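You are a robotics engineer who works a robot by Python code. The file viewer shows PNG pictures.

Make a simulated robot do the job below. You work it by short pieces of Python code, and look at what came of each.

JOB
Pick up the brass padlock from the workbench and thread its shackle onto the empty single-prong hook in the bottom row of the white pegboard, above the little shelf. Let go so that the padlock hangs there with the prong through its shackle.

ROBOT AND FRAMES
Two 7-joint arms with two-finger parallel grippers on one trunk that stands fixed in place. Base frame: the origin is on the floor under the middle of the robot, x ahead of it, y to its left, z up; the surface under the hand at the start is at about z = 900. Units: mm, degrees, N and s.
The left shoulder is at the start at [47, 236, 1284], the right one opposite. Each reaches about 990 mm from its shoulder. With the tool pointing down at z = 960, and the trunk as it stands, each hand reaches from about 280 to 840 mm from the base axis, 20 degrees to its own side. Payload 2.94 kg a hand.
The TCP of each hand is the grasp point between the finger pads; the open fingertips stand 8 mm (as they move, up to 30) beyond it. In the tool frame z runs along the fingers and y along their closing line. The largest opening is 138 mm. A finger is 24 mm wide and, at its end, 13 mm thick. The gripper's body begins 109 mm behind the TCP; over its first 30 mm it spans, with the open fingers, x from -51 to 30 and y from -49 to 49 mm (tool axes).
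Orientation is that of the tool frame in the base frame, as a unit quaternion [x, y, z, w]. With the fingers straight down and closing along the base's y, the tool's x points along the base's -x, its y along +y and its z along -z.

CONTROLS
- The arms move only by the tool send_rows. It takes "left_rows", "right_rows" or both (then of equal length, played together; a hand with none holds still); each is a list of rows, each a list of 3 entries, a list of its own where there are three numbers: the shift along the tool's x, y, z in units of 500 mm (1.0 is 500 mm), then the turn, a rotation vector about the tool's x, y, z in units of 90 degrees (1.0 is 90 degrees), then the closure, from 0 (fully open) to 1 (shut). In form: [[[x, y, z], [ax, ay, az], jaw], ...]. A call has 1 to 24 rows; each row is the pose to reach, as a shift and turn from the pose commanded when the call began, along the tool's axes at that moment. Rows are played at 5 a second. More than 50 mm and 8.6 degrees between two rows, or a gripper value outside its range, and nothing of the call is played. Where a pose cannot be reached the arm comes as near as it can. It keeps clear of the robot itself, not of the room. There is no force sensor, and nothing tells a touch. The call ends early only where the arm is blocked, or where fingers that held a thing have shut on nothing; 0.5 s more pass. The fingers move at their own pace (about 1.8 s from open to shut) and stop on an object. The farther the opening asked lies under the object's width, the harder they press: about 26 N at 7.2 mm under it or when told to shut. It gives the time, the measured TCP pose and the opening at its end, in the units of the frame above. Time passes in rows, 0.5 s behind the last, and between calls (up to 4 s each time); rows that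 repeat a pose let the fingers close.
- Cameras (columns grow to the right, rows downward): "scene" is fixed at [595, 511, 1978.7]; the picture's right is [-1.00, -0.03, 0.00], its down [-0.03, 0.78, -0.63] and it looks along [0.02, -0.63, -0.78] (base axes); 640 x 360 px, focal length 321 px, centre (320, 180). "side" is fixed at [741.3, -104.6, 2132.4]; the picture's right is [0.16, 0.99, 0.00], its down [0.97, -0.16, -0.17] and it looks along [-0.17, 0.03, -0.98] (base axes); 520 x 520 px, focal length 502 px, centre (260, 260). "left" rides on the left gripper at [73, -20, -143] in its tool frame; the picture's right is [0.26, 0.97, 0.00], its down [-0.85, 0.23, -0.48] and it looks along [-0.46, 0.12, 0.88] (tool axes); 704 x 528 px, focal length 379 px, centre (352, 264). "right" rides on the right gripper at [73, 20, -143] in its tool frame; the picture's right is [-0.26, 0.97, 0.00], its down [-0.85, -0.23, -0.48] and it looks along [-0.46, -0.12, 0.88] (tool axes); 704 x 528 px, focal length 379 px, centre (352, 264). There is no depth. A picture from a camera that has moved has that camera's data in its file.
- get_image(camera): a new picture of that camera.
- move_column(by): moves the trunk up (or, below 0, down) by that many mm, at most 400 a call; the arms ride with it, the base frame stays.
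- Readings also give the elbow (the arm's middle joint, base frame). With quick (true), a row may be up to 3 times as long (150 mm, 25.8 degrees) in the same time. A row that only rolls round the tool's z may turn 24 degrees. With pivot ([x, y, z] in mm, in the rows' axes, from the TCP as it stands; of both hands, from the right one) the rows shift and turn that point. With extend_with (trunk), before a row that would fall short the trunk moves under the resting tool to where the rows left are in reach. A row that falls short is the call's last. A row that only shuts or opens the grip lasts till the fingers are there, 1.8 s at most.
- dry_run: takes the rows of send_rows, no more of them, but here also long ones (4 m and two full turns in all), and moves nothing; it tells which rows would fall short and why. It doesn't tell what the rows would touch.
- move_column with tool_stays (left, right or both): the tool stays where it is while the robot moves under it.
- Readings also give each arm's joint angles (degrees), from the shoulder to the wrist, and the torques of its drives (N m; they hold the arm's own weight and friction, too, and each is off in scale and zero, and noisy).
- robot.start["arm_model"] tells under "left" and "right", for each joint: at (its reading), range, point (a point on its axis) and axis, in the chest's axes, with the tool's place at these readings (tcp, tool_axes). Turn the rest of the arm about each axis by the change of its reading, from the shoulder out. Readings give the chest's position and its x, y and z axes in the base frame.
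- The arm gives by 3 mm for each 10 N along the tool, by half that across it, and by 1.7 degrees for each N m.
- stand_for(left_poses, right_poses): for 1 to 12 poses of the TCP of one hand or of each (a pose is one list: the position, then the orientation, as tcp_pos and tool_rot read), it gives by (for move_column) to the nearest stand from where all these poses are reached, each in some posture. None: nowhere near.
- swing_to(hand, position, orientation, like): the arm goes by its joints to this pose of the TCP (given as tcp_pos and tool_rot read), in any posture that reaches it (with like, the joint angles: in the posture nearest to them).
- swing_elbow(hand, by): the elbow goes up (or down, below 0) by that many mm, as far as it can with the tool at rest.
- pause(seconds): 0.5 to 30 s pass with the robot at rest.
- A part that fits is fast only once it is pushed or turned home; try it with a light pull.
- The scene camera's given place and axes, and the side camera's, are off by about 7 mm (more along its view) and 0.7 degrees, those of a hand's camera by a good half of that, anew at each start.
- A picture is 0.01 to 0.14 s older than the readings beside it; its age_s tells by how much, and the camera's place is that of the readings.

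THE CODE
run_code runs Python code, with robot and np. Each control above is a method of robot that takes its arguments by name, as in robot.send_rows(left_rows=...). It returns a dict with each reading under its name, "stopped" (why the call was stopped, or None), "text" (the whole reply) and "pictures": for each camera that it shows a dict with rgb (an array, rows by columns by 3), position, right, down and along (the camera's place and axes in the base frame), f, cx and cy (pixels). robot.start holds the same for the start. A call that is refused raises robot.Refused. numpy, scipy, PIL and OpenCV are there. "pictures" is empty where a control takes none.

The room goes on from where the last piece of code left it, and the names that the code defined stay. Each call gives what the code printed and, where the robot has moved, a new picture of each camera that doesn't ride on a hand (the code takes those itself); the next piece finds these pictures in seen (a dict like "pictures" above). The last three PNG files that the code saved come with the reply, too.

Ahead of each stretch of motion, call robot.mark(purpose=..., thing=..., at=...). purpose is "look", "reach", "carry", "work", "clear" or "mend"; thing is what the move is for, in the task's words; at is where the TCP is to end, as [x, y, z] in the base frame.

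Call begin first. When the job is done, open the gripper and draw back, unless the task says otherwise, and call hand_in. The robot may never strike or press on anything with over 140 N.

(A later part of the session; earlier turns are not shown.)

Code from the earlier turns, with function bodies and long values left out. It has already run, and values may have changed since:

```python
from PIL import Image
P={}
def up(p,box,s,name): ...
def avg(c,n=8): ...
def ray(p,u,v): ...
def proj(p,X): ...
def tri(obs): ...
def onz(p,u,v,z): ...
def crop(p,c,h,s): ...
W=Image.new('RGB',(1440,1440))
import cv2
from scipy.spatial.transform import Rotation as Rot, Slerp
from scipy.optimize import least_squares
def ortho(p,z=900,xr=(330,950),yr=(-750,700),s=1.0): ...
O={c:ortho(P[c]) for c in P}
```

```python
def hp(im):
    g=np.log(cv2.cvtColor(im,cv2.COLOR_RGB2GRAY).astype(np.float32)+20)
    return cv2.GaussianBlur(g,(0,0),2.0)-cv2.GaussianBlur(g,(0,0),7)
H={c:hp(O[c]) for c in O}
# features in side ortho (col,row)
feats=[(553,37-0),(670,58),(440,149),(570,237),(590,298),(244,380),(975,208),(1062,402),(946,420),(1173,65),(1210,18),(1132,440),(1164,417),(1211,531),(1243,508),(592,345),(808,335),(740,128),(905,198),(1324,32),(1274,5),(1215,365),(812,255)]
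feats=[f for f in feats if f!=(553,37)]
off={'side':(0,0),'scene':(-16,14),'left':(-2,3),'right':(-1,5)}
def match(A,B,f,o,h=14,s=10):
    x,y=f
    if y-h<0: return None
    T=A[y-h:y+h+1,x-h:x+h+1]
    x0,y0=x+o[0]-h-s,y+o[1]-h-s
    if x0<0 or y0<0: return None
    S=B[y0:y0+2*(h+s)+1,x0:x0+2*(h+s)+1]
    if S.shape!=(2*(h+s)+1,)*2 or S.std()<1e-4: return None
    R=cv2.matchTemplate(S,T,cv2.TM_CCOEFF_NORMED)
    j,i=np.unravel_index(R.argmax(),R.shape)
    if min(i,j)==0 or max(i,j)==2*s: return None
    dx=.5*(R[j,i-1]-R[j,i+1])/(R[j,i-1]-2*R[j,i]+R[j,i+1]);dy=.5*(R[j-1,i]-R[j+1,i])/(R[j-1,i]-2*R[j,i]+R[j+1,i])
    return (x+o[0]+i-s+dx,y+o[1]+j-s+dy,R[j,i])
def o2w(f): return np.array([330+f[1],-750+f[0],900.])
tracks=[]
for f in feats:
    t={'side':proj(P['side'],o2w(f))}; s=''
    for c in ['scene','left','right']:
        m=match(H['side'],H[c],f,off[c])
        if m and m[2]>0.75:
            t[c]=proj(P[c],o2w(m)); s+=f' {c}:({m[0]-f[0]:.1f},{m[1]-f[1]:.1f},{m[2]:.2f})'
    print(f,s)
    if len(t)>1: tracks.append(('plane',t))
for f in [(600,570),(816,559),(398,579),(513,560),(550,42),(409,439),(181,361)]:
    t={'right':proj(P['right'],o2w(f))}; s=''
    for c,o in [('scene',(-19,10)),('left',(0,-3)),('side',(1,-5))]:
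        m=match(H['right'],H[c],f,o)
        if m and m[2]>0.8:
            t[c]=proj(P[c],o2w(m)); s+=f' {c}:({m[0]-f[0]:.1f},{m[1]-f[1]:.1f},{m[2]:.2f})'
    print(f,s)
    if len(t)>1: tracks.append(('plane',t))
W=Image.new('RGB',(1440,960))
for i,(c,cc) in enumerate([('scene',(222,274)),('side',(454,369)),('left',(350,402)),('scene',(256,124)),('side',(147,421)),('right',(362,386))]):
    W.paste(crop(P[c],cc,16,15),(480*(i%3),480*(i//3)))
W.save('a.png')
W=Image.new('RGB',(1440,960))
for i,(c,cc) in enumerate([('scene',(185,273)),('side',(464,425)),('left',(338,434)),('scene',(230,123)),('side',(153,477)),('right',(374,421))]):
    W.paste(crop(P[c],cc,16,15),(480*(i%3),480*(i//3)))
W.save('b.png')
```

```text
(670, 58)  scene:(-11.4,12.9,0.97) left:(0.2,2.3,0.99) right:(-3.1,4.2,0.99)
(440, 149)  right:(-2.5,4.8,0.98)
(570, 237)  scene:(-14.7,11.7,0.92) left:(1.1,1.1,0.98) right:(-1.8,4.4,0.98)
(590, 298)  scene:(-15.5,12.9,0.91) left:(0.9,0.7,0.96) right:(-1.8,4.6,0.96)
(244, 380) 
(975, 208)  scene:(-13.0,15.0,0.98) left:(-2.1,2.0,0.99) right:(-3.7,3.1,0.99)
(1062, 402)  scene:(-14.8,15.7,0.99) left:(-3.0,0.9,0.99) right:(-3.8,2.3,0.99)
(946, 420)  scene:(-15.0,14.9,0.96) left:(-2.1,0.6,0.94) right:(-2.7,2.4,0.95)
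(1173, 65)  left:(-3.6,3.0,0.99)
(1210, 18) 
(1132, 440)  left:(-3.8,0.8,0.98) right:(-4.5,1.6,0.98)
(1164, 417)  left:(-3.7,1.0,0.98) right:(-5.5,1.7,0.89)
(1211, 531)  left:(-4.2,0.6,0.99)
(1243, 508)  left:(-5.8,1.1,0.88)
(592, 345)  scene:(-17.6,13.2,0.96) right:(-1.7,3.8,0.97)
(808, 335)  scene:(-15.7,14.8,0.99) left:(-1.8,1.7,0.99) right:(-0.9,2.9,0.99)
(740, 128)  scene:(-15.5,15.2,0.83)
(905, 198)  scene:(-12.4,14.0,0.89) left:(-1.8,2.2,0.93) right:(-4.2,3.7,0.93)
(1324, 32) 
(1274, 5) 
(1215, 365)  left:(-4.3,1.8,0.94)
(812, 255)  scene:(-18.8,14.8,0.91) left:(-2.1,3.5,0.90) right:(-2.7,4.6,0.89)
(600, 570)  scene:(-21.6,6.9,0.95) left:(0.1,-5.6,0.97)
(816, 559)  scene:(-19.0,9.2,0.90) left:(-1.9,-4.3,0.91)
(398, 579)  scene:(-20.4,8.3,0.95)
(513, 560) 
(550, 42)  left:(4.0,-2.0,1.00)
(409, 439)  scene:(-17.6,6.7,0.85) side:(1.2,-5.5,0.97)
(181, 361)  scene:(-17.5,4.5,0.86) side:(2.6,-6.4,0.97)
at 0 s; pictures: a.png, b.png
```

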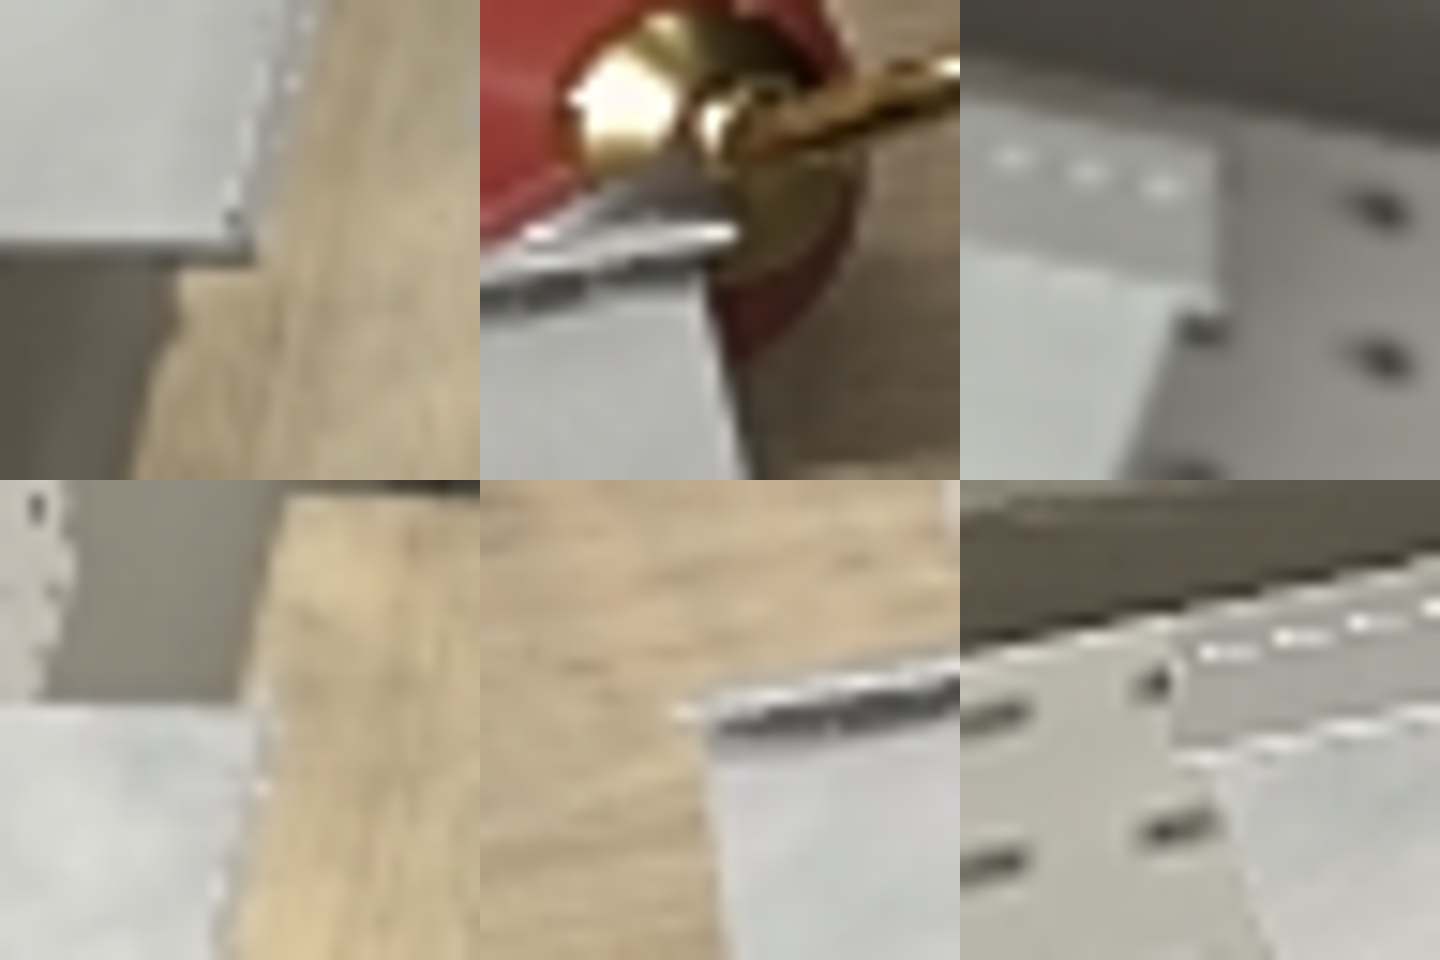

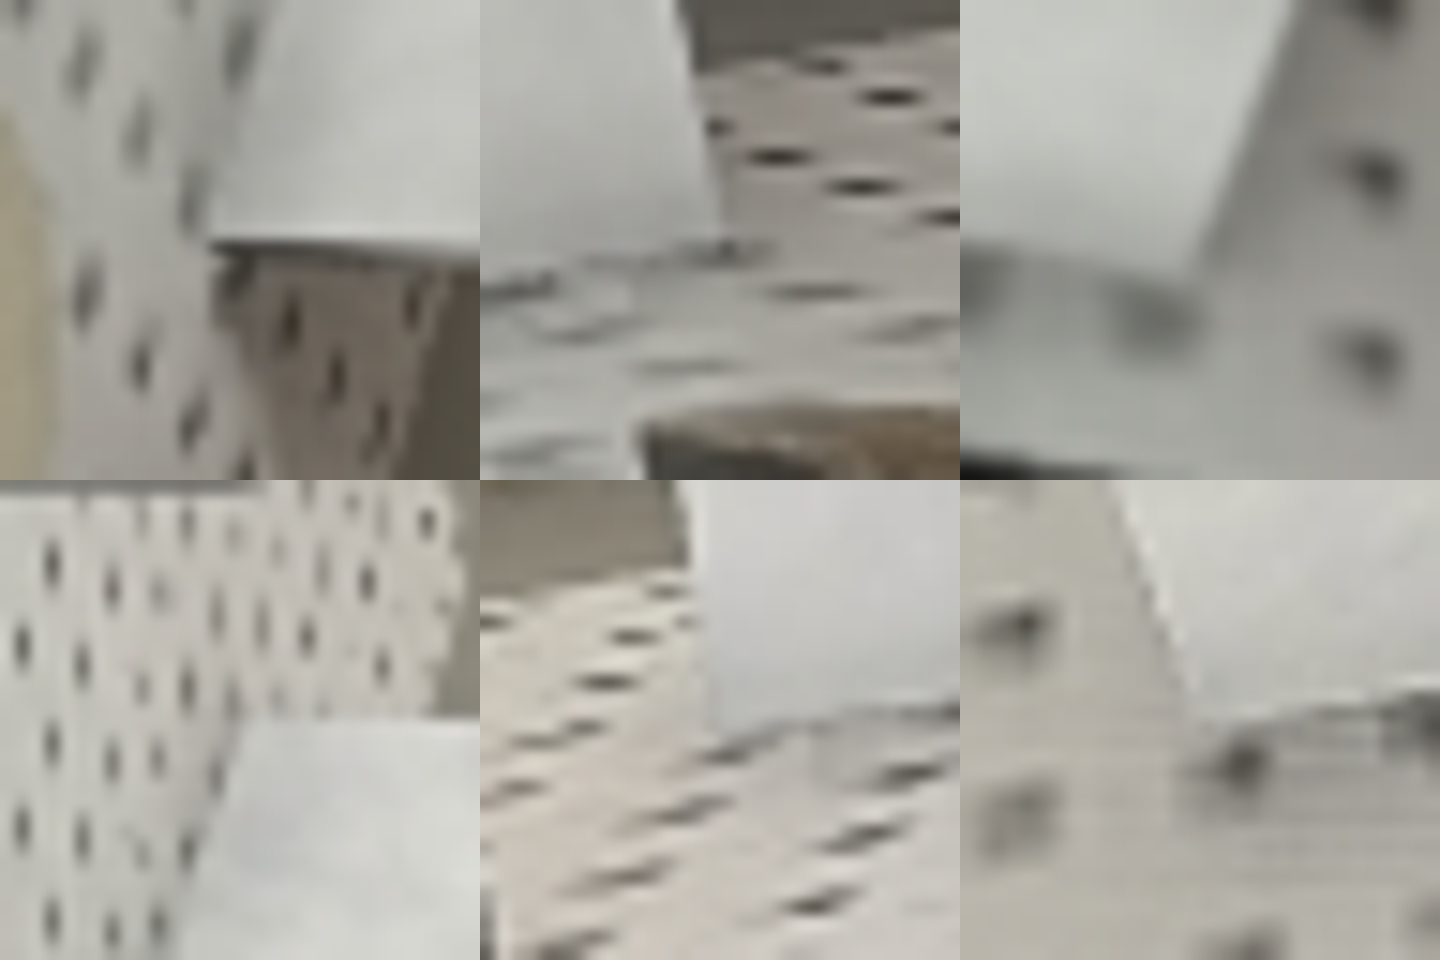

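```python
V={c:dict(P[c],cam=c) for c in P}
def cp(c,px,py,h=16,s=15): return np.array([c[0]-h+(px%(2*h*s))/s,c[1]-h+(py%(2*h*s))/s])
tr=[t for t in tracks]
# drop cloth-corner / doubtful tracks from the plane set -> free
def near(t,f): return 'side' in t and np.linalg.norm(t['side']-proj(P['side'],o2w(f)))<1
tr=[('plane',t) for k,t in tracks if not any(near(t,f) for f in [(740,128),(812,255)])]
tr+= [('free',{'scene':cp((185,273),208,241),'side':cp((464,425),730,243),'left':cp((338,434),1192,285)}),
      ('free',{'scene':cp((230,123),243,716),'side':cp((153,477),716,738),'right':cp((374,421),1200,738)}),
      ('free',{'side':cp((454,369),738,231),'left':cp((350,402),1219,300)}),
      ('free',{'side':cp((147,421),674,714),'right':cp((362,386),1175,762)}),
      ('free',{'scene':np.array([232.5,102.6]),'side':np.array([227.3,433.0])}),
      ('free',{'scene':np.array([514/3,357/3]),'side':None}),
      ('free',{'scene':np.array([631/3,503/3]),'side':np.array([1195/3,1213/3])}),
      ('free',{'scene':np.array([222.2,8.5]),'side':np.array([385/3,1448/3])}),
      ]
tr=[(k,{c:v for c,v in t.items() if v is not None}) for k,t in tr]; tr=[(k,t) for k,t in tr if len(t)>1]
cams=['scene','side','left','right']
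def corr(p,x):
    M=np.stack([p['right'],p['down'],p['along']],1)
    M2=M@Rot.from_rotvec(np.radians(x[3:])).as_matrix()
    return dict(p,position=p['position']+M@x[:3],right=M2[:,0],down=M2[:,1],along=M2[:,2])
sig={'scene':np.array([4,4,7,.4,.4,.4]),'side':np.array([4,4,7,.4,.4,.4]),'left':np.array([2.3,2.3,4,.23,.23,.23]),'right':np.array([2.3,2.3,4,.23,.23,.23])}
def BA(tr,extra=None):
    X0=np.array([tri([(V[c],*uv) for c,uv in t.items()])[0] for k,t in tr])
    x0=np.r_[np.zeros(24),900,X0.ravel()]
    def res(x):
        C={c:x[6*i:6*i+6] for i,c in enumerate(cams)}
        VV={n:corr(v,C[v['cam']]) for n,v in V.items()}
        r=[C[c]/sig[c] for c in cams]+[[(x[24]-900)/5]]
        X=x[25:].reshape(-1,3)
        for (k,t),Xi in zip(tr,X):
            s=0.25 if k=='plane' else 0.5
            for n,uv in t.items(): r.append((proj(VV[n],Xi)-uv)/(s*V[n].get('w',1)))
            if k=='plane': r.append([(Xi[2]-x[24])/0.3])
        if extra: r.append(extra(C))
        return np.concatenate(r)
    s=least_squares(res,x0,loss='soft_l1',f_scale=2)
    C={c:s.x[6*i:6*i+6] for i,c in enumerate(cams)}
    sd=np.sqrt(np.diag(np.linalg.inv(s.jac.T@s.jac)))
    for i,c in enumerate(cams): print(c,C[c].round(2),sd[6*i:6*i+6].round(2))
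    print('z',s.x[24],sd[24],'rms',np.sqrt((s.fun**2).mean()),'max',abs(s.fun).max())
    return C,s.x[24],s.x[25:].reshape(-1,3)
C,zt,X=BA(tr)
Q={c:corr(P[c],C[c]) for c in cams}
print(X[-7:].round(1))
print('tip',tri([(Q['scene'],232.5,102.6),(Q['side'],227.3,433.0)]))
print('bend',tri([(Q['scene'],231.2,106.8),(Q['side'],229.2,436.0)]))
print('root',tri([(Q['scene'],205.3,107.3),(Q['side'],236.8,490)]))
print('top',tri([(Q['scene'],202.5,101.2),(Q['side'],236.5,497.5)]))
cc={'scene':(291,309),'side':(382,304),'left':(360,241),'right':(586,161)}
f=lambda c,x,y:(Q[c],*cp(cc[c],x,y,24,15))
for n,o in dict(A=[f('scene',420,222),f('side',880,355),f('left',198,1000),f('right',898,1120)],
  B=[f('scene',515,360),f('side',1030,165),f('left',432,895),f('right',1120,885)],
  C=[f('scene',383,470),f('side',1205,305),f('left',525,1095),f('right',1283,1040)],
  D=[f('scene',283,322),f('side',1045,500),f('left',290,1190),f('right',1050,1270)],
  hole=[f('scene',295,435),f('side',1175,440),f('left',435,1180),f('right',1195,1180)]).items(): print(n,tri(o))
```

```text
scene [ 3.34  1.61  0.6  -0.48  0.38 -0.68] [2.77 2.8  3.82 0.13 0.15 0.15]
side [ 3.5   3.39  5.58  0.2  -0.23  0.1 ] [2.35 2.77 3.54 0.14 0.12 0.15]
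left [ 0.26  0.8  -2.56  0.18 -0.04 -0.  ] [1.79 1.87 2.36 0.13 0.13 0.14]
right [-1.69  0.03  0.73  0.43  0.04  0.28] [1.96 1.92 2.38 0.16 0.11 0.13]
z 901.0461257543267 3.9093761111291436 rms 0.5689640668805925 max 2.343032203871644
[[ 924.4  220.5 1229.2]
 [ 923.8 -317.9 1229.6]
 [ 828.   220.7 1242.1]
 [ 827.2 -317.8 1242.8]
 [ 842.1 -163.9 1438.5]
 [ 842.4   64.2 1440.9]
 [ 840.9 -240.2 1643.8]]
tip (array([ 842.2, -163.9, 1438.5]), [array([ 0.1, -0. ]), array([0.1, 0.2])])
bend (array([ 848.3, -163.2, 1425. ]), [array([ 0.1, -0. ]), array([0. , 0.2])])
root (array([ 918.8, -163.9, 1419.6]), [array([ 0.3, -0. ]), array([0.2, 0.7])])
top (array([ 921.9, -164.1, 1439.4]), [array([-0., -0.]), array([-0., -0.])])
A (array([674.7, 171.7, 916. ]), [array([-0.5, -0. ]), array([ 0.6, -0.8]), array([-0.4, -0.2]), array([-0.6,  0.2])])
B (array([650.1, 200.2, 916.8]), [array([0.1, 0.1]), array([ 0.3, -0.1]), array([-0.4,  0.1]), array([-0.2, -0. ])])
C (array([677. , 222.9, 915.6]), [array([-0.2, -0. ]), array([-0.,  0.]), array([-0.1, -0.1]), array([ 0.2, -0.2])])
D (array([702.1, 193.3, 913.6]), [array([-0.4, -0. ]), array([ 0.5, -0.6]), array([-0.4, -0.2]), array([-0.4,  0.2])])
hole (array([696.7, 215.2, 909.4]), [array([-0.1,  0. ]), array([-0.1, -0.2]), array([-0. , -0.1]), array([0. , 0.2])])
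at 0 s; pictures: none, as the robot has not moved
```

```python
st=robot.start
def Rz(a): return Rot.from_euler('z',a,degrees=True).as_matrix()
def Ry(a): return Rot.from_euler('y',a,degrees=True).as_matrix()
Rdown=np.diag([-1.,1,-1])
def Rtool(yaw,tilt): return Rz(yaw)@Ry(-tilt)@Rdown
print(Rtool(0,90).round(2))
def mkrows(p0,R0,poses):
    rows=[]
    for p,R,j in poses:
        rows.append([list(map(float,R0.T@(np.array(p)-p0)/500)),list(map(float,np.degrees(Rot.from_matrix(R0.T@R).as_rotvec())/90)),float(j)])
    return rows
p0=np.array(st['right_tcp_pos']);R0=Rot.from_quat(st['right_tool_rot']).as_matrix()
Rg=Rtool(39.5,20); tipg=np.array([678,199,907.5]); pg=tipg-29*Rg[:,2]; ppre=pg-80*Rg[:,2]
poses=[(ppre,Rg,.5),(pg,Rg,.5),(pg+[-10,-10,80],Rg,.5),([770,-164,1420],Rtool(0,80),.5),([860,-164,1390],Rtool(0,110),.5)]
for n in [1,2,5]:
    r=robot.dry_run(right_rows=mkrows(p0,R0,poses[:n]));print(r)
up(P['right'],(80,250,260,470),6,'a.png');up(P['right'],(500,170,704,390),6,'b.png')
```

```text
[[-0.  0.  1.]
 [ 0.  1.  0.]
 [-1.  0. -0.]]
{'stopped': None, 'text': 'right hand would fall short: row 1 (row 1: joint 2, 3 at its end (1 is at the shoulder); short by 325.0 mm and 21.0 degrees; another posture of the arm reaches the last pose; with extend_with the robot looks for a place from which the rows are in reach)', 'right hand would fall short': 'row 1 (row 1: joint 2, 3 at its end (1 is at the shoulder); short by 325.0 mm and 21.0 degrees; another posture of the arm reaches the last pose; with extend_with the robot looks for a place from which the rows are in reach)', 'pictures': {}}
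{'stopped': None, 'text': 'right hand would fall short: row 1, 2 (row 1: joint 2, 3 at its end (1 is at the shoulder); short by 325.0 mm and 21.0 degrees; another posture of the arm reaches the last pose; with extend_with the robot looks for a place from which the rows are in reach)', 'right hand would fall short': 'row 1, 2 (row 1: joint 2, 3 at its end (1 is at the shoulder); short by 325.0 mm and 21.0 degrees; another posture of the arm reaches the last pose; with extend_with the robot looks for a place from which the rows are in reach)', 'pictures': {}}
{'stopped': None, 'text': 'right hand would fall short: row 1, 2, 3, 4, 5 (row 1: joint 2, 3 at its end (1 is at the shoulder); short by 325.0 mm and 21.0 degrees; another posture of the arm reaches the last pose; with extend_with the robot looks for a place from which the rows are in reach)', 'right hand would fall short': 'row 1, 2, 3, 4, 5 (row 1: joint 2, 3 at its end (1 is at the shoulder); short by 325.0 mm and 21.0 degrees; another posture of the arm reaches the last pose; with extend_with the robot looks for a place from which the rows are in reach)', 'pictures': {}}
at 0 s; pictures: scene, side, a.png, b.png
```

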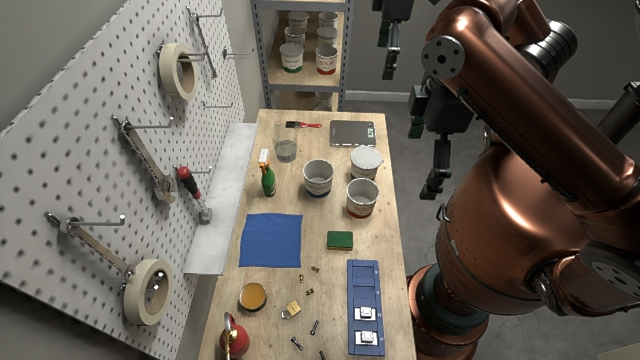

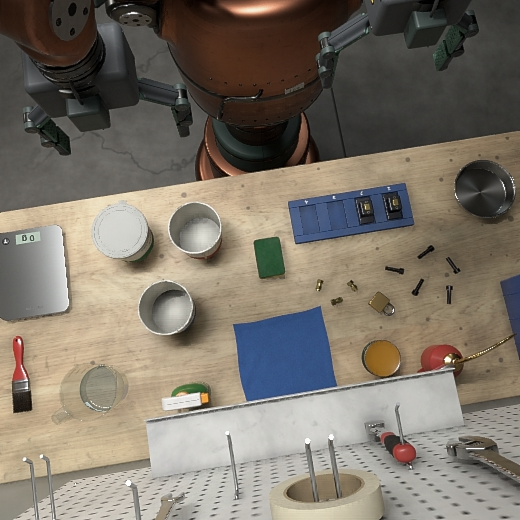

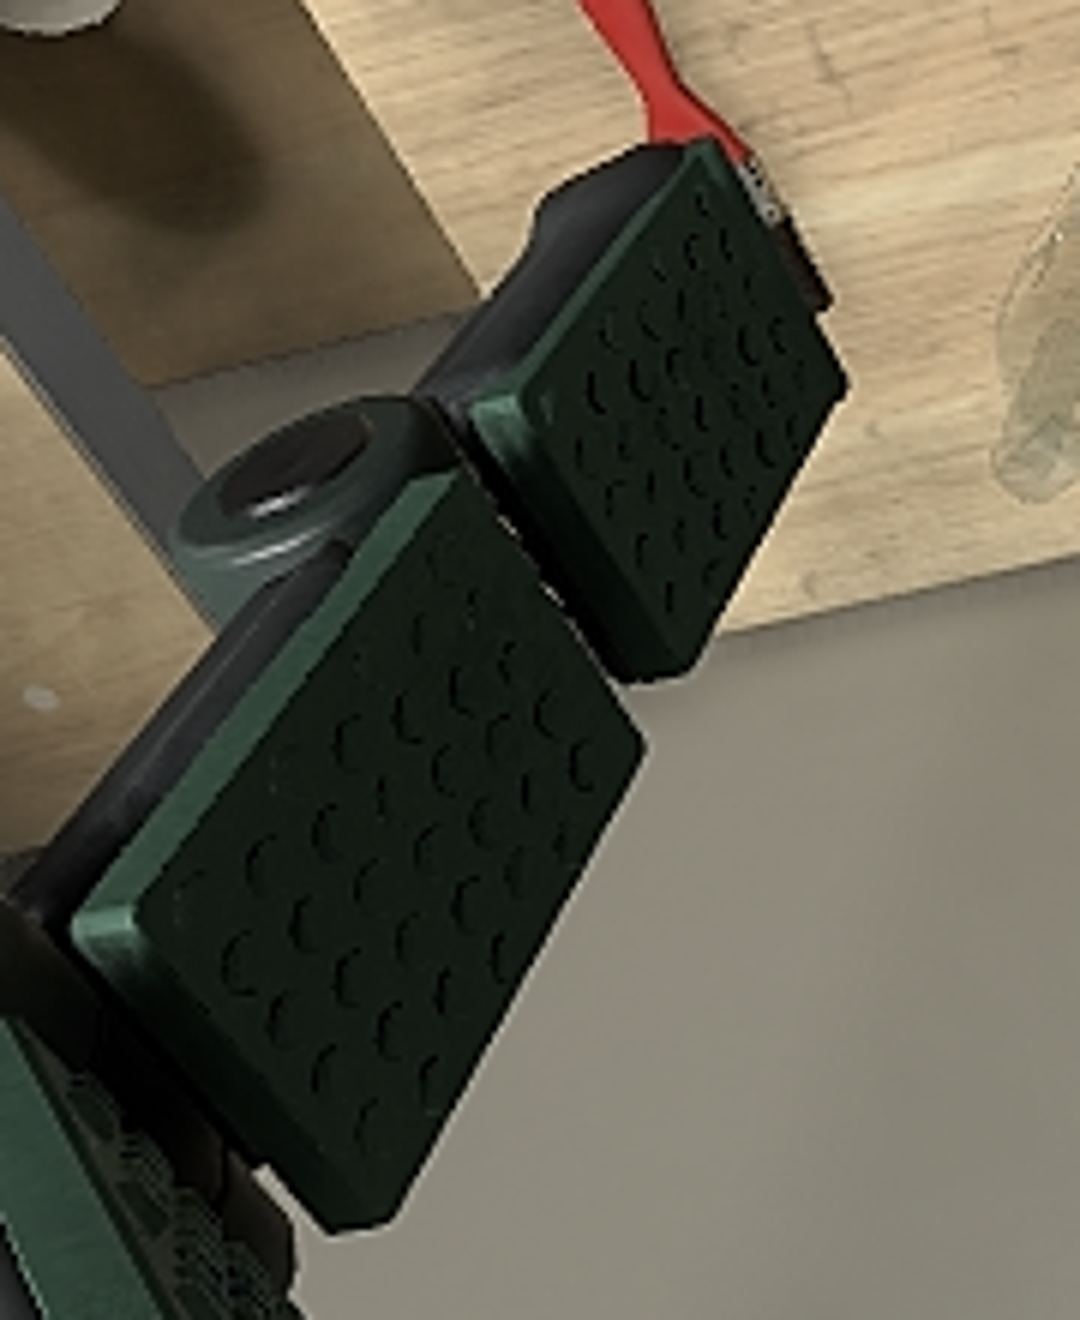

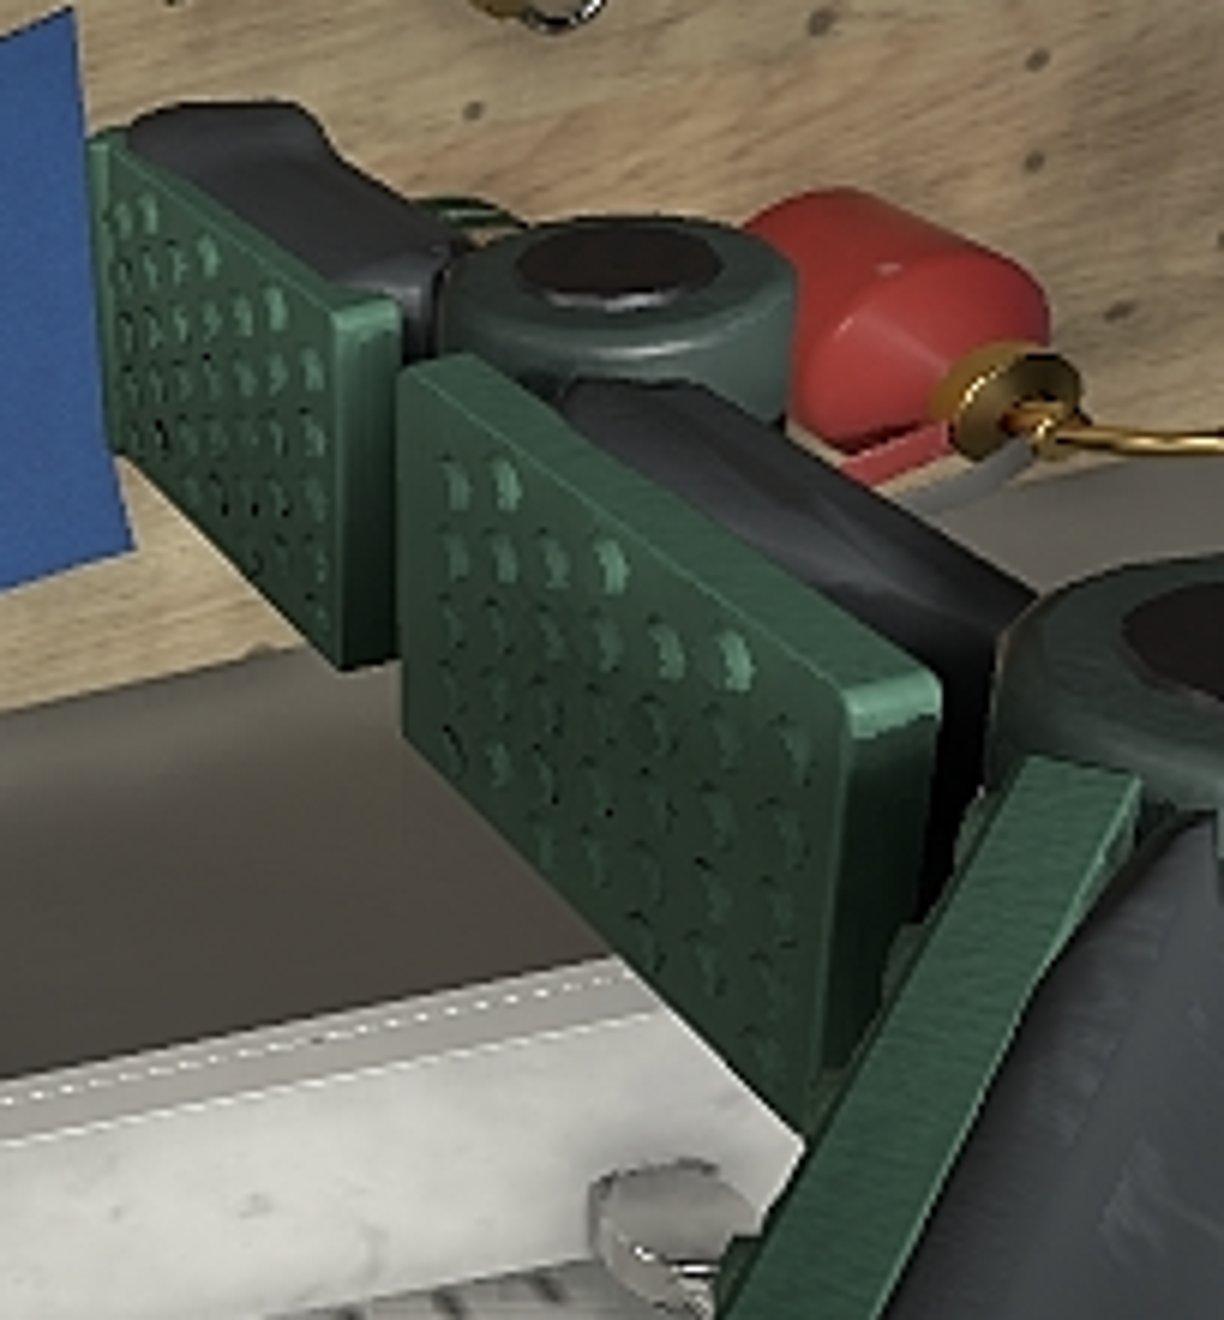

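```python
AM=st['arm_model']; chest=np.array(st['chest position']); CA=np.array(st['chest axes']).T
def rod(a,t):
    K=np.array([[0,-a[2],a[1]],[a[2],0,-a[0]],[-a[1],a[0],0]]);return np.eye(3)+np.sin(t)*K+(1-np.cos(t))*K@K
def fk(h,q,ch=None,ca=None):
    ch=chest if ch is None else ch; ca=CA if ca is None else ca
    m=AM[h];R=np.eye(3);t=np.zeros(3);pts=[];axs=[]
    for i in range(7):
        a=np.array(m['axis'][i]);a=a/np.linalg.norm(a);p=np.array(m['point'][i])
        pts.append(ch+ca@(R@p+t));axs.append(ca@R@a)
        Ri=rod(a,np.radians(q[i]-m['at'][i]));t=R@(p-Ri@p)+t;R=R@Ri
    return ch+ca@(R@np.array(m['tcp'])+t),ca@R@np.array(m['tool_axes']).T,np.array(pts),np.array(axs)
for h in ['left','right']:
    p,R,pts,_=fk(h,AM[h]['at']);print(p,R.round(3),pts.round(0))
def ik(h,p,R,q0,it=100,ch=None,ca=None,center=0.0):
    lo,hi=np.array(AM[h]['range']).T;q=np.clip(np.array(q0,float),lo,hi)
    for k in range(it):
        pp,RR,pts,axs=fk(h,q,ch,ca)
        e=np.r_[p-pp,300*Rot.from_matrix(R@RR.T).as_rotvec()]
        if np.linalg.norm(e)<.3 and (center==0 or k>8): break
        J=np.vstack([np.cross(axs,pp-pts).T,300*axs.T])
        free=np.ones(7,bool)
        for _ in range(3):
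            Jf=J*free;Ji=Jf.T@np.linalg.inv(Jf@Jf.T+100*np.eye(6))
            dq=np.degrees(Ji@e)
            if center and k<6:
                n=(q-(lo+hi)/2)/((hi-lo)/2); dq+=(np.eye(7)-Ji@Jf)@(-center*n**3*free)
            bad=((q<=lo)&(dq<0))|((q>=hi)&(dq>0))
            if not (bad&free).any(): break
            free&=~bad
        dq*=min(1,15/max(1e-9,abs(dq).max()));q=np.clip(q+dq,lo,hi)
    return q,np.linalg.norm(e)
rng=np.random.default_rng(0)
Flip=np.diag([-1.,-1,1])
def sols(h,p,R,n=40):
    lo,hi=np.array(AM[h]['range']).T;out=[]
    for i in range(n):
        q,e=ik(h,p,R,rng.uniform(lo,hi))
        if e<.5: out.append(q)
    return sorted(out,key=lambda q:q[2])
for h in ['left','right']:
  for fl,F in [('n',np.eye(3)),('flip',Flip)]:
    for nm,p,R in [('grasp',pg,Rg),('hang',np.array([855,-164,1390]),Rtool(0,100))]:
        S=sols(h,p,R@F,30);print(h,fl,nm,len(S))
        for q in S[::max(1,len(S)//5)]: print('   ',q.round(0),fk(h,q)[2][3].round(0))
```

```text
[ 417.07074  111.43082 1533.02051] [[-1.    -0.001  0.   ]
 [-0.001  1.    -0.001]
 [-0.    -0.002 -1.   ]] [[  37.  176. 1243.]
 [  47.  237. 1283.]
 [  85.  270. 1384.]
 [ 196.  322. 1618.]
 [ 278.  285. 1690.]
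 [ 417.  112. 1790.]
 [ 417.  112. 1735.]]
[ 454.59112 -229.86864 1536.61673] [[-1. -0.  0.]
 [-0.  1.  0.]
 [-0. -0. -1.]] [[  37. -174. 1243.]
 [  44. -235. 1284.]
 [  73. -194. 1384.]
 [ 163. -120. 1622.]
 [ 244. -159. 1694.]
 [ 455. -230. 1794.]
 [ 455. -230. 1739.]]
left n grasp 9
    [ 120.   33. -141.  100.   97.  -38.  119.] [ 395.  273. 1436.]
    [ 109.   41. -126.   78.  -78.   53.  -88.] [ 405.  334. 1383.]
    [  71.   44.  -59.   79. -122.   92.  -94.] [ 389.  411. 1187.]
    [  61.   40.  -56.   98.   50. -101.  101.] [ 372.  405. 1124.]
    [  59.   37.  -52.   98.   47. -103.   99.] [ 368.  398. 1107.]
    [  61.   37.  -40.   81. -136.  102. -102.] [ 375.  396. 1122.]
    [  51.   25.  -18.   84. -159.  112. -116.] [ 354.  347. 1046.]
    [  49.  -17.   13.   82.  -33. -107.   38.] [ 300.  108. 1002.]
    [  45.   -6.   16.   94.  153.  114. -153.] [308. 178. 981.]
left n hang 15
    [ 135.   -5. -147.   39. -114.   43.  -63.] [ 320.   20. 1430.]
    [ 117.   10. -114.   55.   21.  -61.  120.] [ 397.  123. 1386.]
    [ 119.    9.  -93.   46. -160.   59.  -82.] [ 386.  107. 1400.]
    [ 85. -15. -13.  39. -59. -46.  71.] [ 372.   47. 1191.]
    [ 85. -20.   2.  38. -72. -41.  69.] [ 357.   26. 1188.]
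left flip grasp 17
    [ 116.   35. -140.   78.  -64.   43.   88.] [ 402.  294. 1413.]
    [ 103.   44. -115.   78.  -86.   59.   93.] [ 406.  358. 1357.]
    [  82.   47.  -79.   78. -109.   81.   91.] [ 398.  407. 1252.]
    [  71.   44.  -60.   79. -121.   91.   86.] [ 389.  411. 1191.]
    [  53.  -23.   23.   81.  -43. -102. -148.] [ 296.   73. 1021.]
    [ 50. -21.  33.  97. 135. 105.  13.] [ 292.   90. 1005.]
left flip hang 13
    [ 133.    2. -147.   59.   43.  -50.  -39.] [ 342.   61. 1442.]
    [ 117.   10.  -88.   47. -164.   60.   95.] [ 391.  113. 1392.]
    [ 117.   10.  -87.   47. -164.   60.   95.] [ 392.  114. 1391.]
    [ 97.   6. -71.  48. -11. -61. -86.] [ 417.  126. 1271.]
    [ 84. -10.  -7.  59. 137.  51.  46.] [ 390.   78. 1190.]
    [ 83. -17.   5.  60. 130.  45.  38.] [ 370.   50. 1176.]
    [  86.  -23.   10.   38.  -79.  -38. -112.] [ 349.   15. 1188.]
right n grasp 11
    [ 118.    0. -147.   55.   -6.   33.  172.] [ 388.  -78. 1355.]
    [ 108.    9. -110.   70.  103.  -43.   41.] [ 414. -130. 1326.]
    [  91.    9.  -81.   45.  -93.   62. -165.] [ 425. -156. 1231.]
    [  78.    4.  -48.   46. -126.   77. -169.] [ 410. -153. 1158.]
    [  75.    1.  -39.   48. -136.   81. -172.] [ 402. -146. 1138.]
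    [ 63. -20. -16.  58.   8. -93.   6.] [ 321.  -51. 1070.]
right n hang 12
    [ 139.   34. -144.   87. -164.   51.  -32.] [ 322. -249. 1541.]
    [ 139.   34. -144.   87. -164.   51.  -32.] [ 322. -249. 1541.]
    [ 111.   56. -112.   90.   -5.  -55.  127.] [ 361. -412. 1413.]
    [ 62.  23. -22.  86. -17. -50.  49.] [ 395. -314. 1104.]
    [ 68. -14.  22.  86. -21. -42.  -4.] [ 364.  -95. 1096.]
    [ 140.  -10.  145.   90.   -0.  -42. -120.] [ 301.  -16. 1455.]
right flip grasp 6
    [ 112.    5. -132.   50.  -32.   39.    4.] [ 406. -108. 1331.]
    [  99.    9. -102.   45.  -71.   53.   14.] [ 423. -144. 1275.]
    [  99.    9. -101.   45.  -72.   53.   14.] [ 423. -145. 1273.]
    [  97.   11.  -94.   70.   86.  -55. -137.] [ 427. -162. 1270.]
    [  67.   -8.  -16.   51. -160.   89.   -1.] [ 372. -115. 1094.]
    [  67.   -8.  -15.   52. -161.   89.   -2.] [ 370. -113. 1092.]
right flip hang 12
    [ 139.   34. -144.   87. -164.   51.  148.] [ 322. -248. 1541.]
    [ 129.   48. -141.   90.   -2.  -53.  -29.] [ 340. -347. 1496.]
    [ 81.  51. -66.  89. -10. -54. -87.] [ 386. -429. 1262.]
    [  63.   -2.    6.   86.  -21.  -45. -166.] [ 378. -167. 1075.]
    [ 70. -16.  26.  86. -21. -41. 172.] [ 361.  -82. 1104.]
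    [ 74. -21.  35.  87. -20. -40. 163.] [ 354.  -53. 1123.]
at 0 s; pictures: none, as the robot has not moved
```

```python
def totool(p,pos,R): return dict(p,position=R.T@(p['position']-pos),right=R.T@p['right'],down=R.T@p['down'],along=R.T@p['along'])
def onplane(p,u,v,n,d0):
    o,d=ray(p,u,v);n=np.array(n,float);return o+d*(d0-n@o)/(n@d)
T=totool(Q['right'],p0,R0)
for (x,y) in [(715,138),(850,385),(520,395),(692,678),(455,470),(647,745),(130,912),(390,1228)]: print(onplane(T,80+x/6,250+y/6,[0,1,0],-68.9).round(1))
for (x,y) in [(88,145),(112,450),(333,312),(342,672),(402,368),(403,735),(848,695)]: print(onplane(T,500+x/6,170+y/6,[0,1,0],68.9).round(1))
pL=np.array(st['left_tcp_pos']);RL=Rot.from_quat(st['left_tool_rot']).as_matrix()
Rg=Rtool(39.5,25); tipg=np.array([678,199,908.]); pg=tipg-29*Rg[:,2]; ppre=pg-60*Rg[:,2]
poses=[(ppre,Rg,.5),(pg,Rg,.5),(pg+[-10,-10,80],Rg,.5),([690,20,1250],Rtool(15,65),.5),([770,-164,1420],Rtool(0,88),.5),([830,-164,1400],Rtool(0,88),.5),([855,-164,1385],Rtool(0,112),.5),([760,-164,1360],Rtool(0,112),.5)]
for n in [1,8]:
    r=robot.dry_run(left_rows=mkrows(pL,RL,poses[:n]));print(r['text'])
def simulate(q,p,R,poses,n=10,ch=None,ca=None,show=True):
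    for p1,R1,_ in poses:
        sl=Slerp([0,1],Rot.from_matrix([R,R1]))
        for s in np.linspace(0,1,n+1)[1:]:
            q,e=ik('left',p+(np.array(p1)-p)*s,sl(s).as_matrix(),q,ch=ch,ca=ca,center=1.0)
        pts=fk('left',q,ch,ca)[2]
        if show: print(np.round(p1),q.round(0),round(e,1),'elbow',pts[3].round(0),'wrist',pts[5].round(0))
        p,R=np.array(p1,float),R1
    return q
simulate(AM['left']['at'],pL,RL,poses)
```

```text
[ 10.5 -68.9   4.2]
[-13.  -68.9   4.6]
[ 11.2 -68.9 -28.8]
[-12.2 -68.9 -29.1]
[ 11.8 -68.9 -36.9]
[-11.4 -68.9 -35.9]
[ 12.  -68.9 -69.2]
[-11.  -68.9 -69.3]
[10.1 68.9  4.1]
[-13.   68.9   3.8]
[ 12.   68.9 -30.2]
[-10.9  68.9 -30.3]
[ 11.9  68.9 -37.4]
[-10.8  68.9 -37.3]
[ 12.9  68.9 -70.4]
every row is in reach
left hand would fall short: row 5 (row 5: the arm would meet the other arm; short by 19.0 mm and 2.0 degrees; another posture of the arm reaches the last pose; with extend_with the robot looks for a place from which the rows are in reach)
[649. 175. 989.] [ 116.   41. -126.   86.  -82.   56.  -79.] 0.0 elbow [ 390.  322. 1429.] wrist [ 565.  106. 1222.]
[669. 191. 934.] [ 105.   42. -116.   81.  -92.   60.  -79.] 0.0 elbow [ 407.  348. 1363.] wrist [ 585.  122. 1167.]
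[ 659.  181. 1014.] [ 107.   48. -107.   85.  -92.   70.  -82.] 0.0 elbow [ 391.  371. 1389.] wrist [ 575.  112. 1247.]
[ 690   20 1250] [ 129.   35. -103.   93. -117.   78.  -76.] 0.0 elbow [ 356.  257. 1502.] wrist [ 465.  -40. 1359.]
[ 770 -164 1420] [ 133.   17.  -99.   61. -132.   64.  -87.] 0.0 elbow [ 344.  134. 1494.] wrist [ 513. -164. 1429.]
[ 830 -164 1400] [ 128.   12. -101.   47. -133.   55.  -91.] 0.0 elbow [ 361.  109. 1453.] wrist [ 573. -164. 1409.]
[ 855 -164 1385] [ 123.    1. -116.   42. -159.   61.  -61.] 0.0 elbow [ 367.   61. 1390.] wrist [ 617. -164. 1289.]
[ 760 -164 1360] [ 132.    5. -119.   69. -154.   78.  -52.] 0.0 elbow [ 340.   68. 1453.] wrist [ 522. -164. 1264.]
at 0 s; pictures: scene, side
```

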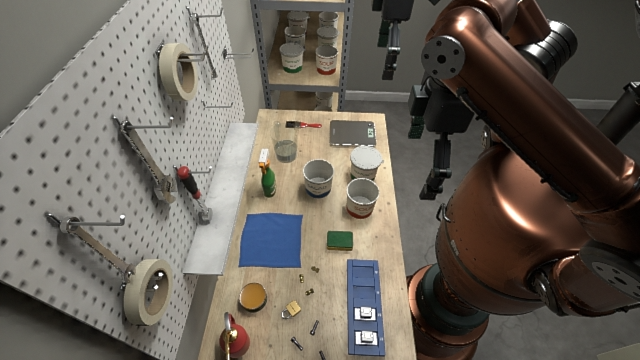

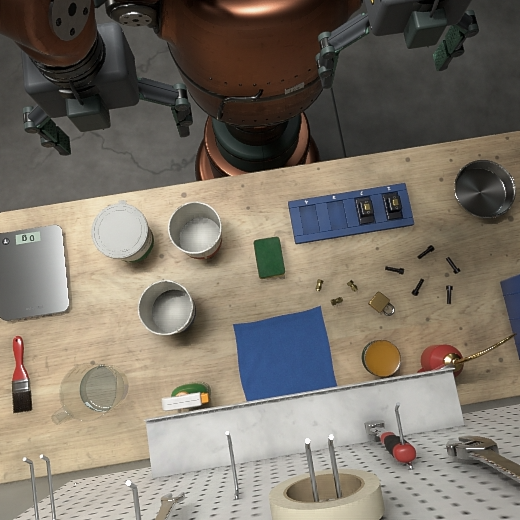

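```python
Rg=Rtool(39.5,30); tipg=np.array([678,199,909.]); pg=tipg-27*Rg[:,2]; ppre=pg-60*Rg[:,2]
for pre,pit,yaw in [([782,-164,1425],90,0),([782,-164,1422],93,0),([782,-164,1420],95,0),([770,-164,1430],95,0),([765,-164,1440],95,0),([782,-160,1425],90,-8)]:
    poses=[(ppre,Rg,.5),(pg,Rg,.5),(pg+[-10,-10,80],Rg,.5),([700,20,1250],Rtool(15,70),.5),(pre,Rtool(yaw,pit),.5),([830,-164,1400],Rtool(yaw,pit),.5),([860,-164,1380],Rtool(yaw,117),.5),([780,-164,1340],Rtool(yaw,117),.5)]
    r=robot.dry_run(left_rows=mkrows(pL,RL,poses));print(pre,pit,yaw,r['text'])
```

```text
[782, -164, 1425] 90 0 every row is in reach
[782, -164, 1422] 93 0 every row is in reach
[782, -164, 1420] 95 0 every row is in reach
[770, -164, 1430] 95 0 every row is in reach
[765, -164, 1440] 95 0 left hand would fall short: row 5 (row 5: the arm would meet the other arm; short by 10.0 mm and 1.0 degrees; another posture of the arm reaches the last pose; with extend_with the robot looks for a place from which the rows are in reach)
[782, -160, 1425] 90 -8 every row is in reach
at 0 s; pictures: scene, side
```

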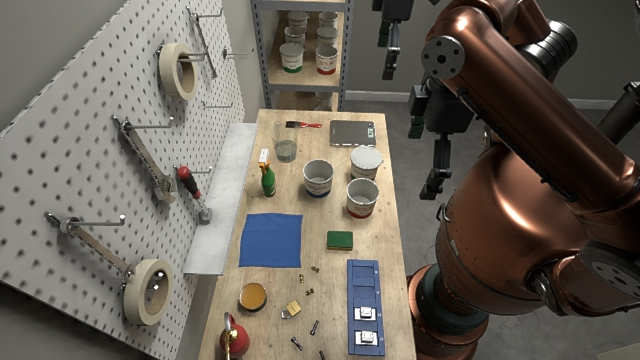

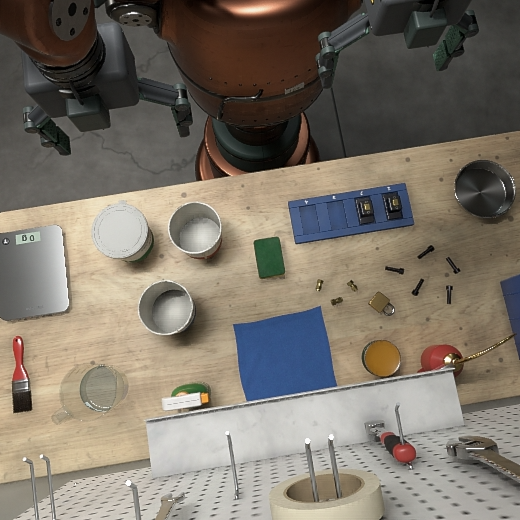

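```python
cmd={'p':pL.copy(),'R':RL.copy(),'j':0.0}
log=[]
def send(poses,dry=False):
    rows=mkrows(cmd['p'],cmd['R'],poses)
    if dry: return robot.dry_run(left_rows=rows)['text']
    r=robot.send_rows(left_rows=rows)
    cmd.update(p=np.array(poses[-1][0],float),R=poses[-1][1],j=poses[-1][2]); log.append(r)
    Rm=Rot.from_quat(r['left_tool_rot']).as_matrix()
    print('stopped',r['stopped'],'pos',r['left_tcp_pos'],'err',(np.array(r['left_tcp_pos'])-cmd['p']).round(1),np.degrees(Rot.from_matrix(Rm@cmd['R'].T).as_rotvec()).round(2),'open',r['left_opening'])
    print(r['left_joint angles'],r['left_joint torques'],r['left_elbow'],r['chest position'])
    return r
def ease(n,a=0.25):
    t=np.linspace(0,1,1001);v=np.clip(np.minimum(t,1-t)/a,0,1);s=np.cumsum(v);s/=s[-1]
    return np.interp(np.arange(1,n+1)/n,t,s)
def line(p1,R1,j1,n,a=.25,frm=None):
    p,R,j=frm or (cmd['p'],cmd['R'],cmd['j']);sl=Slerp([0,1],Rot.from_matrix([R,R1]))
    return [(p+(np.array(p1)-p)*s,sl(min(s,1)).as_matrix(),j+(j1-j)*s) for s in ease(n,a)]
ppre=pg-55*Rg[:,2]
poses=line(ppre,Rg,.55,18)
print(send(poses,True))
robot.mark(purpose='reach',thing='brass padlock',at=[float(v) for v in pg])
r=send(poses);print(r['text'])
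L1=avg('left',6);S1=avg('scene',4);D1=avg('side',4);r1=r
up(L1,(0,0,704,528),2,'a.png')
```

```text
every row is in reach
stopped None pos [646.8, 173.5, 979.6] err [ 0.4  0.6 -0.4] [-0.07 -0.34  0.04] open 61.5
[115.7, 39.7, -124.2, 88.8, -90.5, 58.8, -69.9] [25.94, 9.97, 5.46, -4.71, -0.07, 0.21, -0.03] [396.9, 313.0, 1424.6] [17.6, 0.6, 1243.9]
time_s: 4.2
left_tcp_pos: [646.8, 173.5, 979.6]
left_tool_rot: [-0.327, 0.908, 0.086, 0.246]
left_opening: 61.5
left_joint angles: [115.7, 39.7, -124.2, 88.8, -90.5, 58.8, -69.9]
left_joint torques: [25.94, 9.97, 5.46, -4.71, -0.07, 0.21, -0.03]
left_elbow: [396.9, 313.0, 1424.6]
right_tcp_pos: [455.2, -229.6, 1536.3]
right_tool_rot: [0.0, 1.0, 0.0, -0.001]
right_opening: 137.8
right_joint angles: [167.5, 12.3, 133.2, 67.8, 29.1, 115.2, 144.3]
right_joint torques: [13.27, 4.6, -4.2, -7.51, 0.77, -0.04, -0.28]
right_elbow: [165.0, -119.4, 1619.8]
left joints allow a turn about the tool's z of: [100.0, -240.0]
trunk travel left (down, up): [-416.0, 319.0]
chest position: [17.6, 0.6, 1243.9]
chest axes: [[0.9988, 0.0, -0.0492], [0.0, 1.0, 0.0001], [0.0492, -0.0001, 0.9988]]
at 4 s; pictures: scene, side, a.png
```

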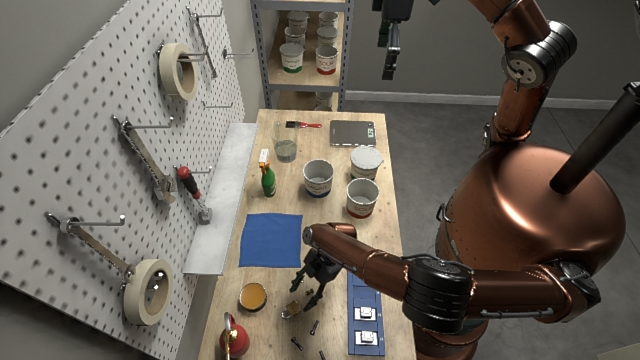

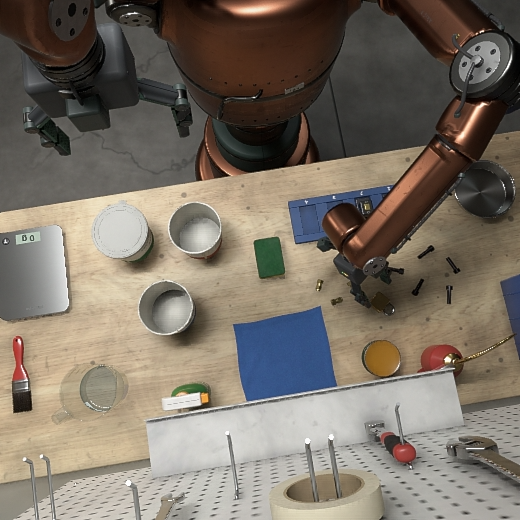

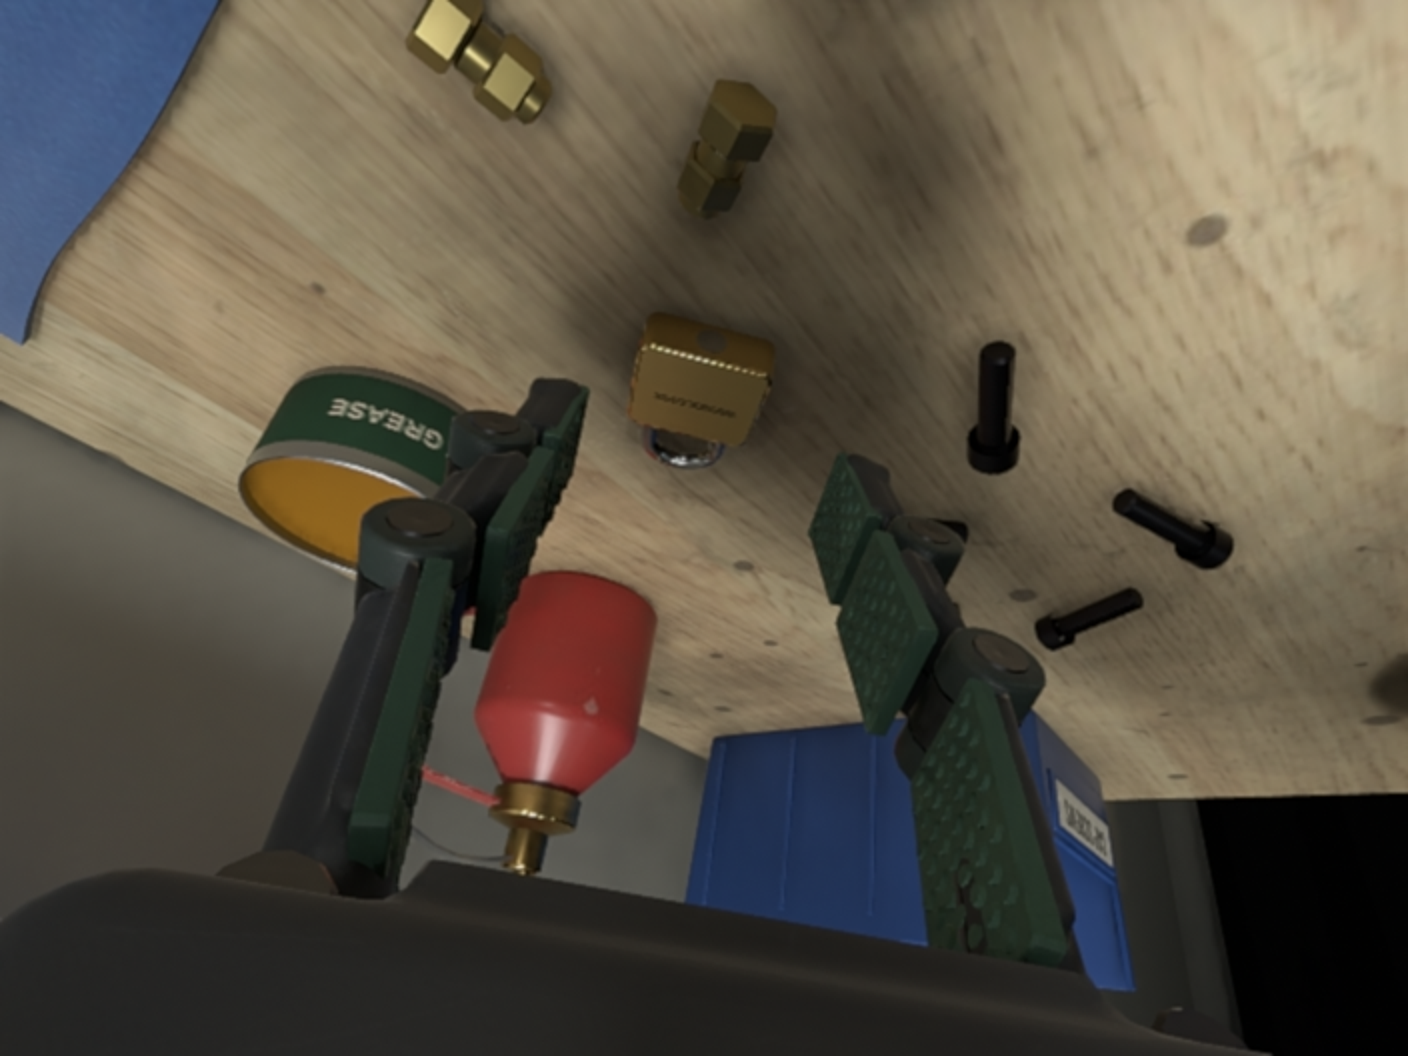

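```python
L1c=corr(L1,C['left'])
Oq={c:ortho(Q[c],zt) for c in Q};O1=ortho(L1c,zt)
Hq={c:hp(Oq[c]) for c in Q};H1=hp(O1)
V['L1']=dict(L1,cam='left',w=2.0)
tr2=list(tr)
def o2wz(f): return np.array([330+f[1],-750+f[0],zt])
for uv in [(1207,230),(318,288),(743,566),(1022,595),(770,643),(716,655),(722,708),(1380,720),(1135,100),(1177,776)]:
    w=onz(L1c,uv[0]/2,uv[1]/2,zt);f=(int(round(w[1]+750)),int(round(w[0]-330)))
    t={'L1':proj(L1c,o2wz(f))};s=''
    for c in Q:
        m=match(H1,Hq[c],f,(0,0),h=12,s=12)
        if m and m[2]>.8: t[c]=proj(Q[c],o2wz(m)); s+=f' {c}:({m[0]-f[0]:.1f},{m[1]-f[1]:.1f},{m[2]:.2f})'
    print(w.round(0),s)
    if len(t)>1: tr2.append(('plane',t))
C,zt,X=BA(tr2)
Q={c:corr(P[c],C[c]) for c in cams};L1c=corr(L1,C['left'])
up(L1,(300,145,400,245),12,'a.png');up(L1,(230,175,480,335),6,'b.png')
```

```text
[546. 220. 901.]  scene:(2.1,-1.3,0.98) side:(1.7,-1.3,0.99) left:(1.7,-1.3,0.99) right:(2.1,-1.2,0.99)
[763. 110. 901.]  scene:(1.9,-0.9,0.97) side:(1.6,-1.4,0.98) left:(1.7,-1.6,0.97)
[738. 305. 901.]  scene:(2.3,-0.9,0.99) side:(1.6,-1.2,0.99) left:(1.8,-1.4,0.99) right:(1.6,-1.1,0.99)
[639. 375. 901.]  side:(1.4,-1.0,0.99) left:(1.2,-1.0,0.97) right:(1.4,-0.8,0.98)
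[771. 378. 901.]  side:(1.9,-0.6,0.99) left:(2.0,-0.8,0.99) right:(1.8,-0.7,0.99)
[810. 381. 901.]  side:(1.7,-0.7,0.98) left:(2.0,-0.7,0.99) right:(1.6,-0.7,0.98)
[858. 454. 901.]  side:(1.8,-0.1,0.99) left:(2.1,-0.1,1.00)
[525. 567. 901.] 
[552. 179. 901.] 
[629. 647. 901.]  left:(0.8,-0.3,0.99)
scene [ 2.66  1.62  1.6  -0.44  0.34 -0.67] [2.34 2.69 1.49 0.12 0.13 0.11]
side [ 4.26  3.41  5.33  0.13 -0.28  0.1 ] [2.18 2.51 2.03 0.12 0.1  0.11]
left [ 1.09  1.77 -2.02  0.15 -0.17 -0.04] [1.38 1.48 1.58 0.07 0.08 0.11]
right [-1.59  0.42  0.91  0.34  0.03  0.28] [1.6  1.79 1.81 0.12 0.09 0.1 ]
z 901.821368429129 1.6609485060478575 rms 0.5135005093926205 max 2.613205789842141
at 4 s; pictures: a.png, b.png
```

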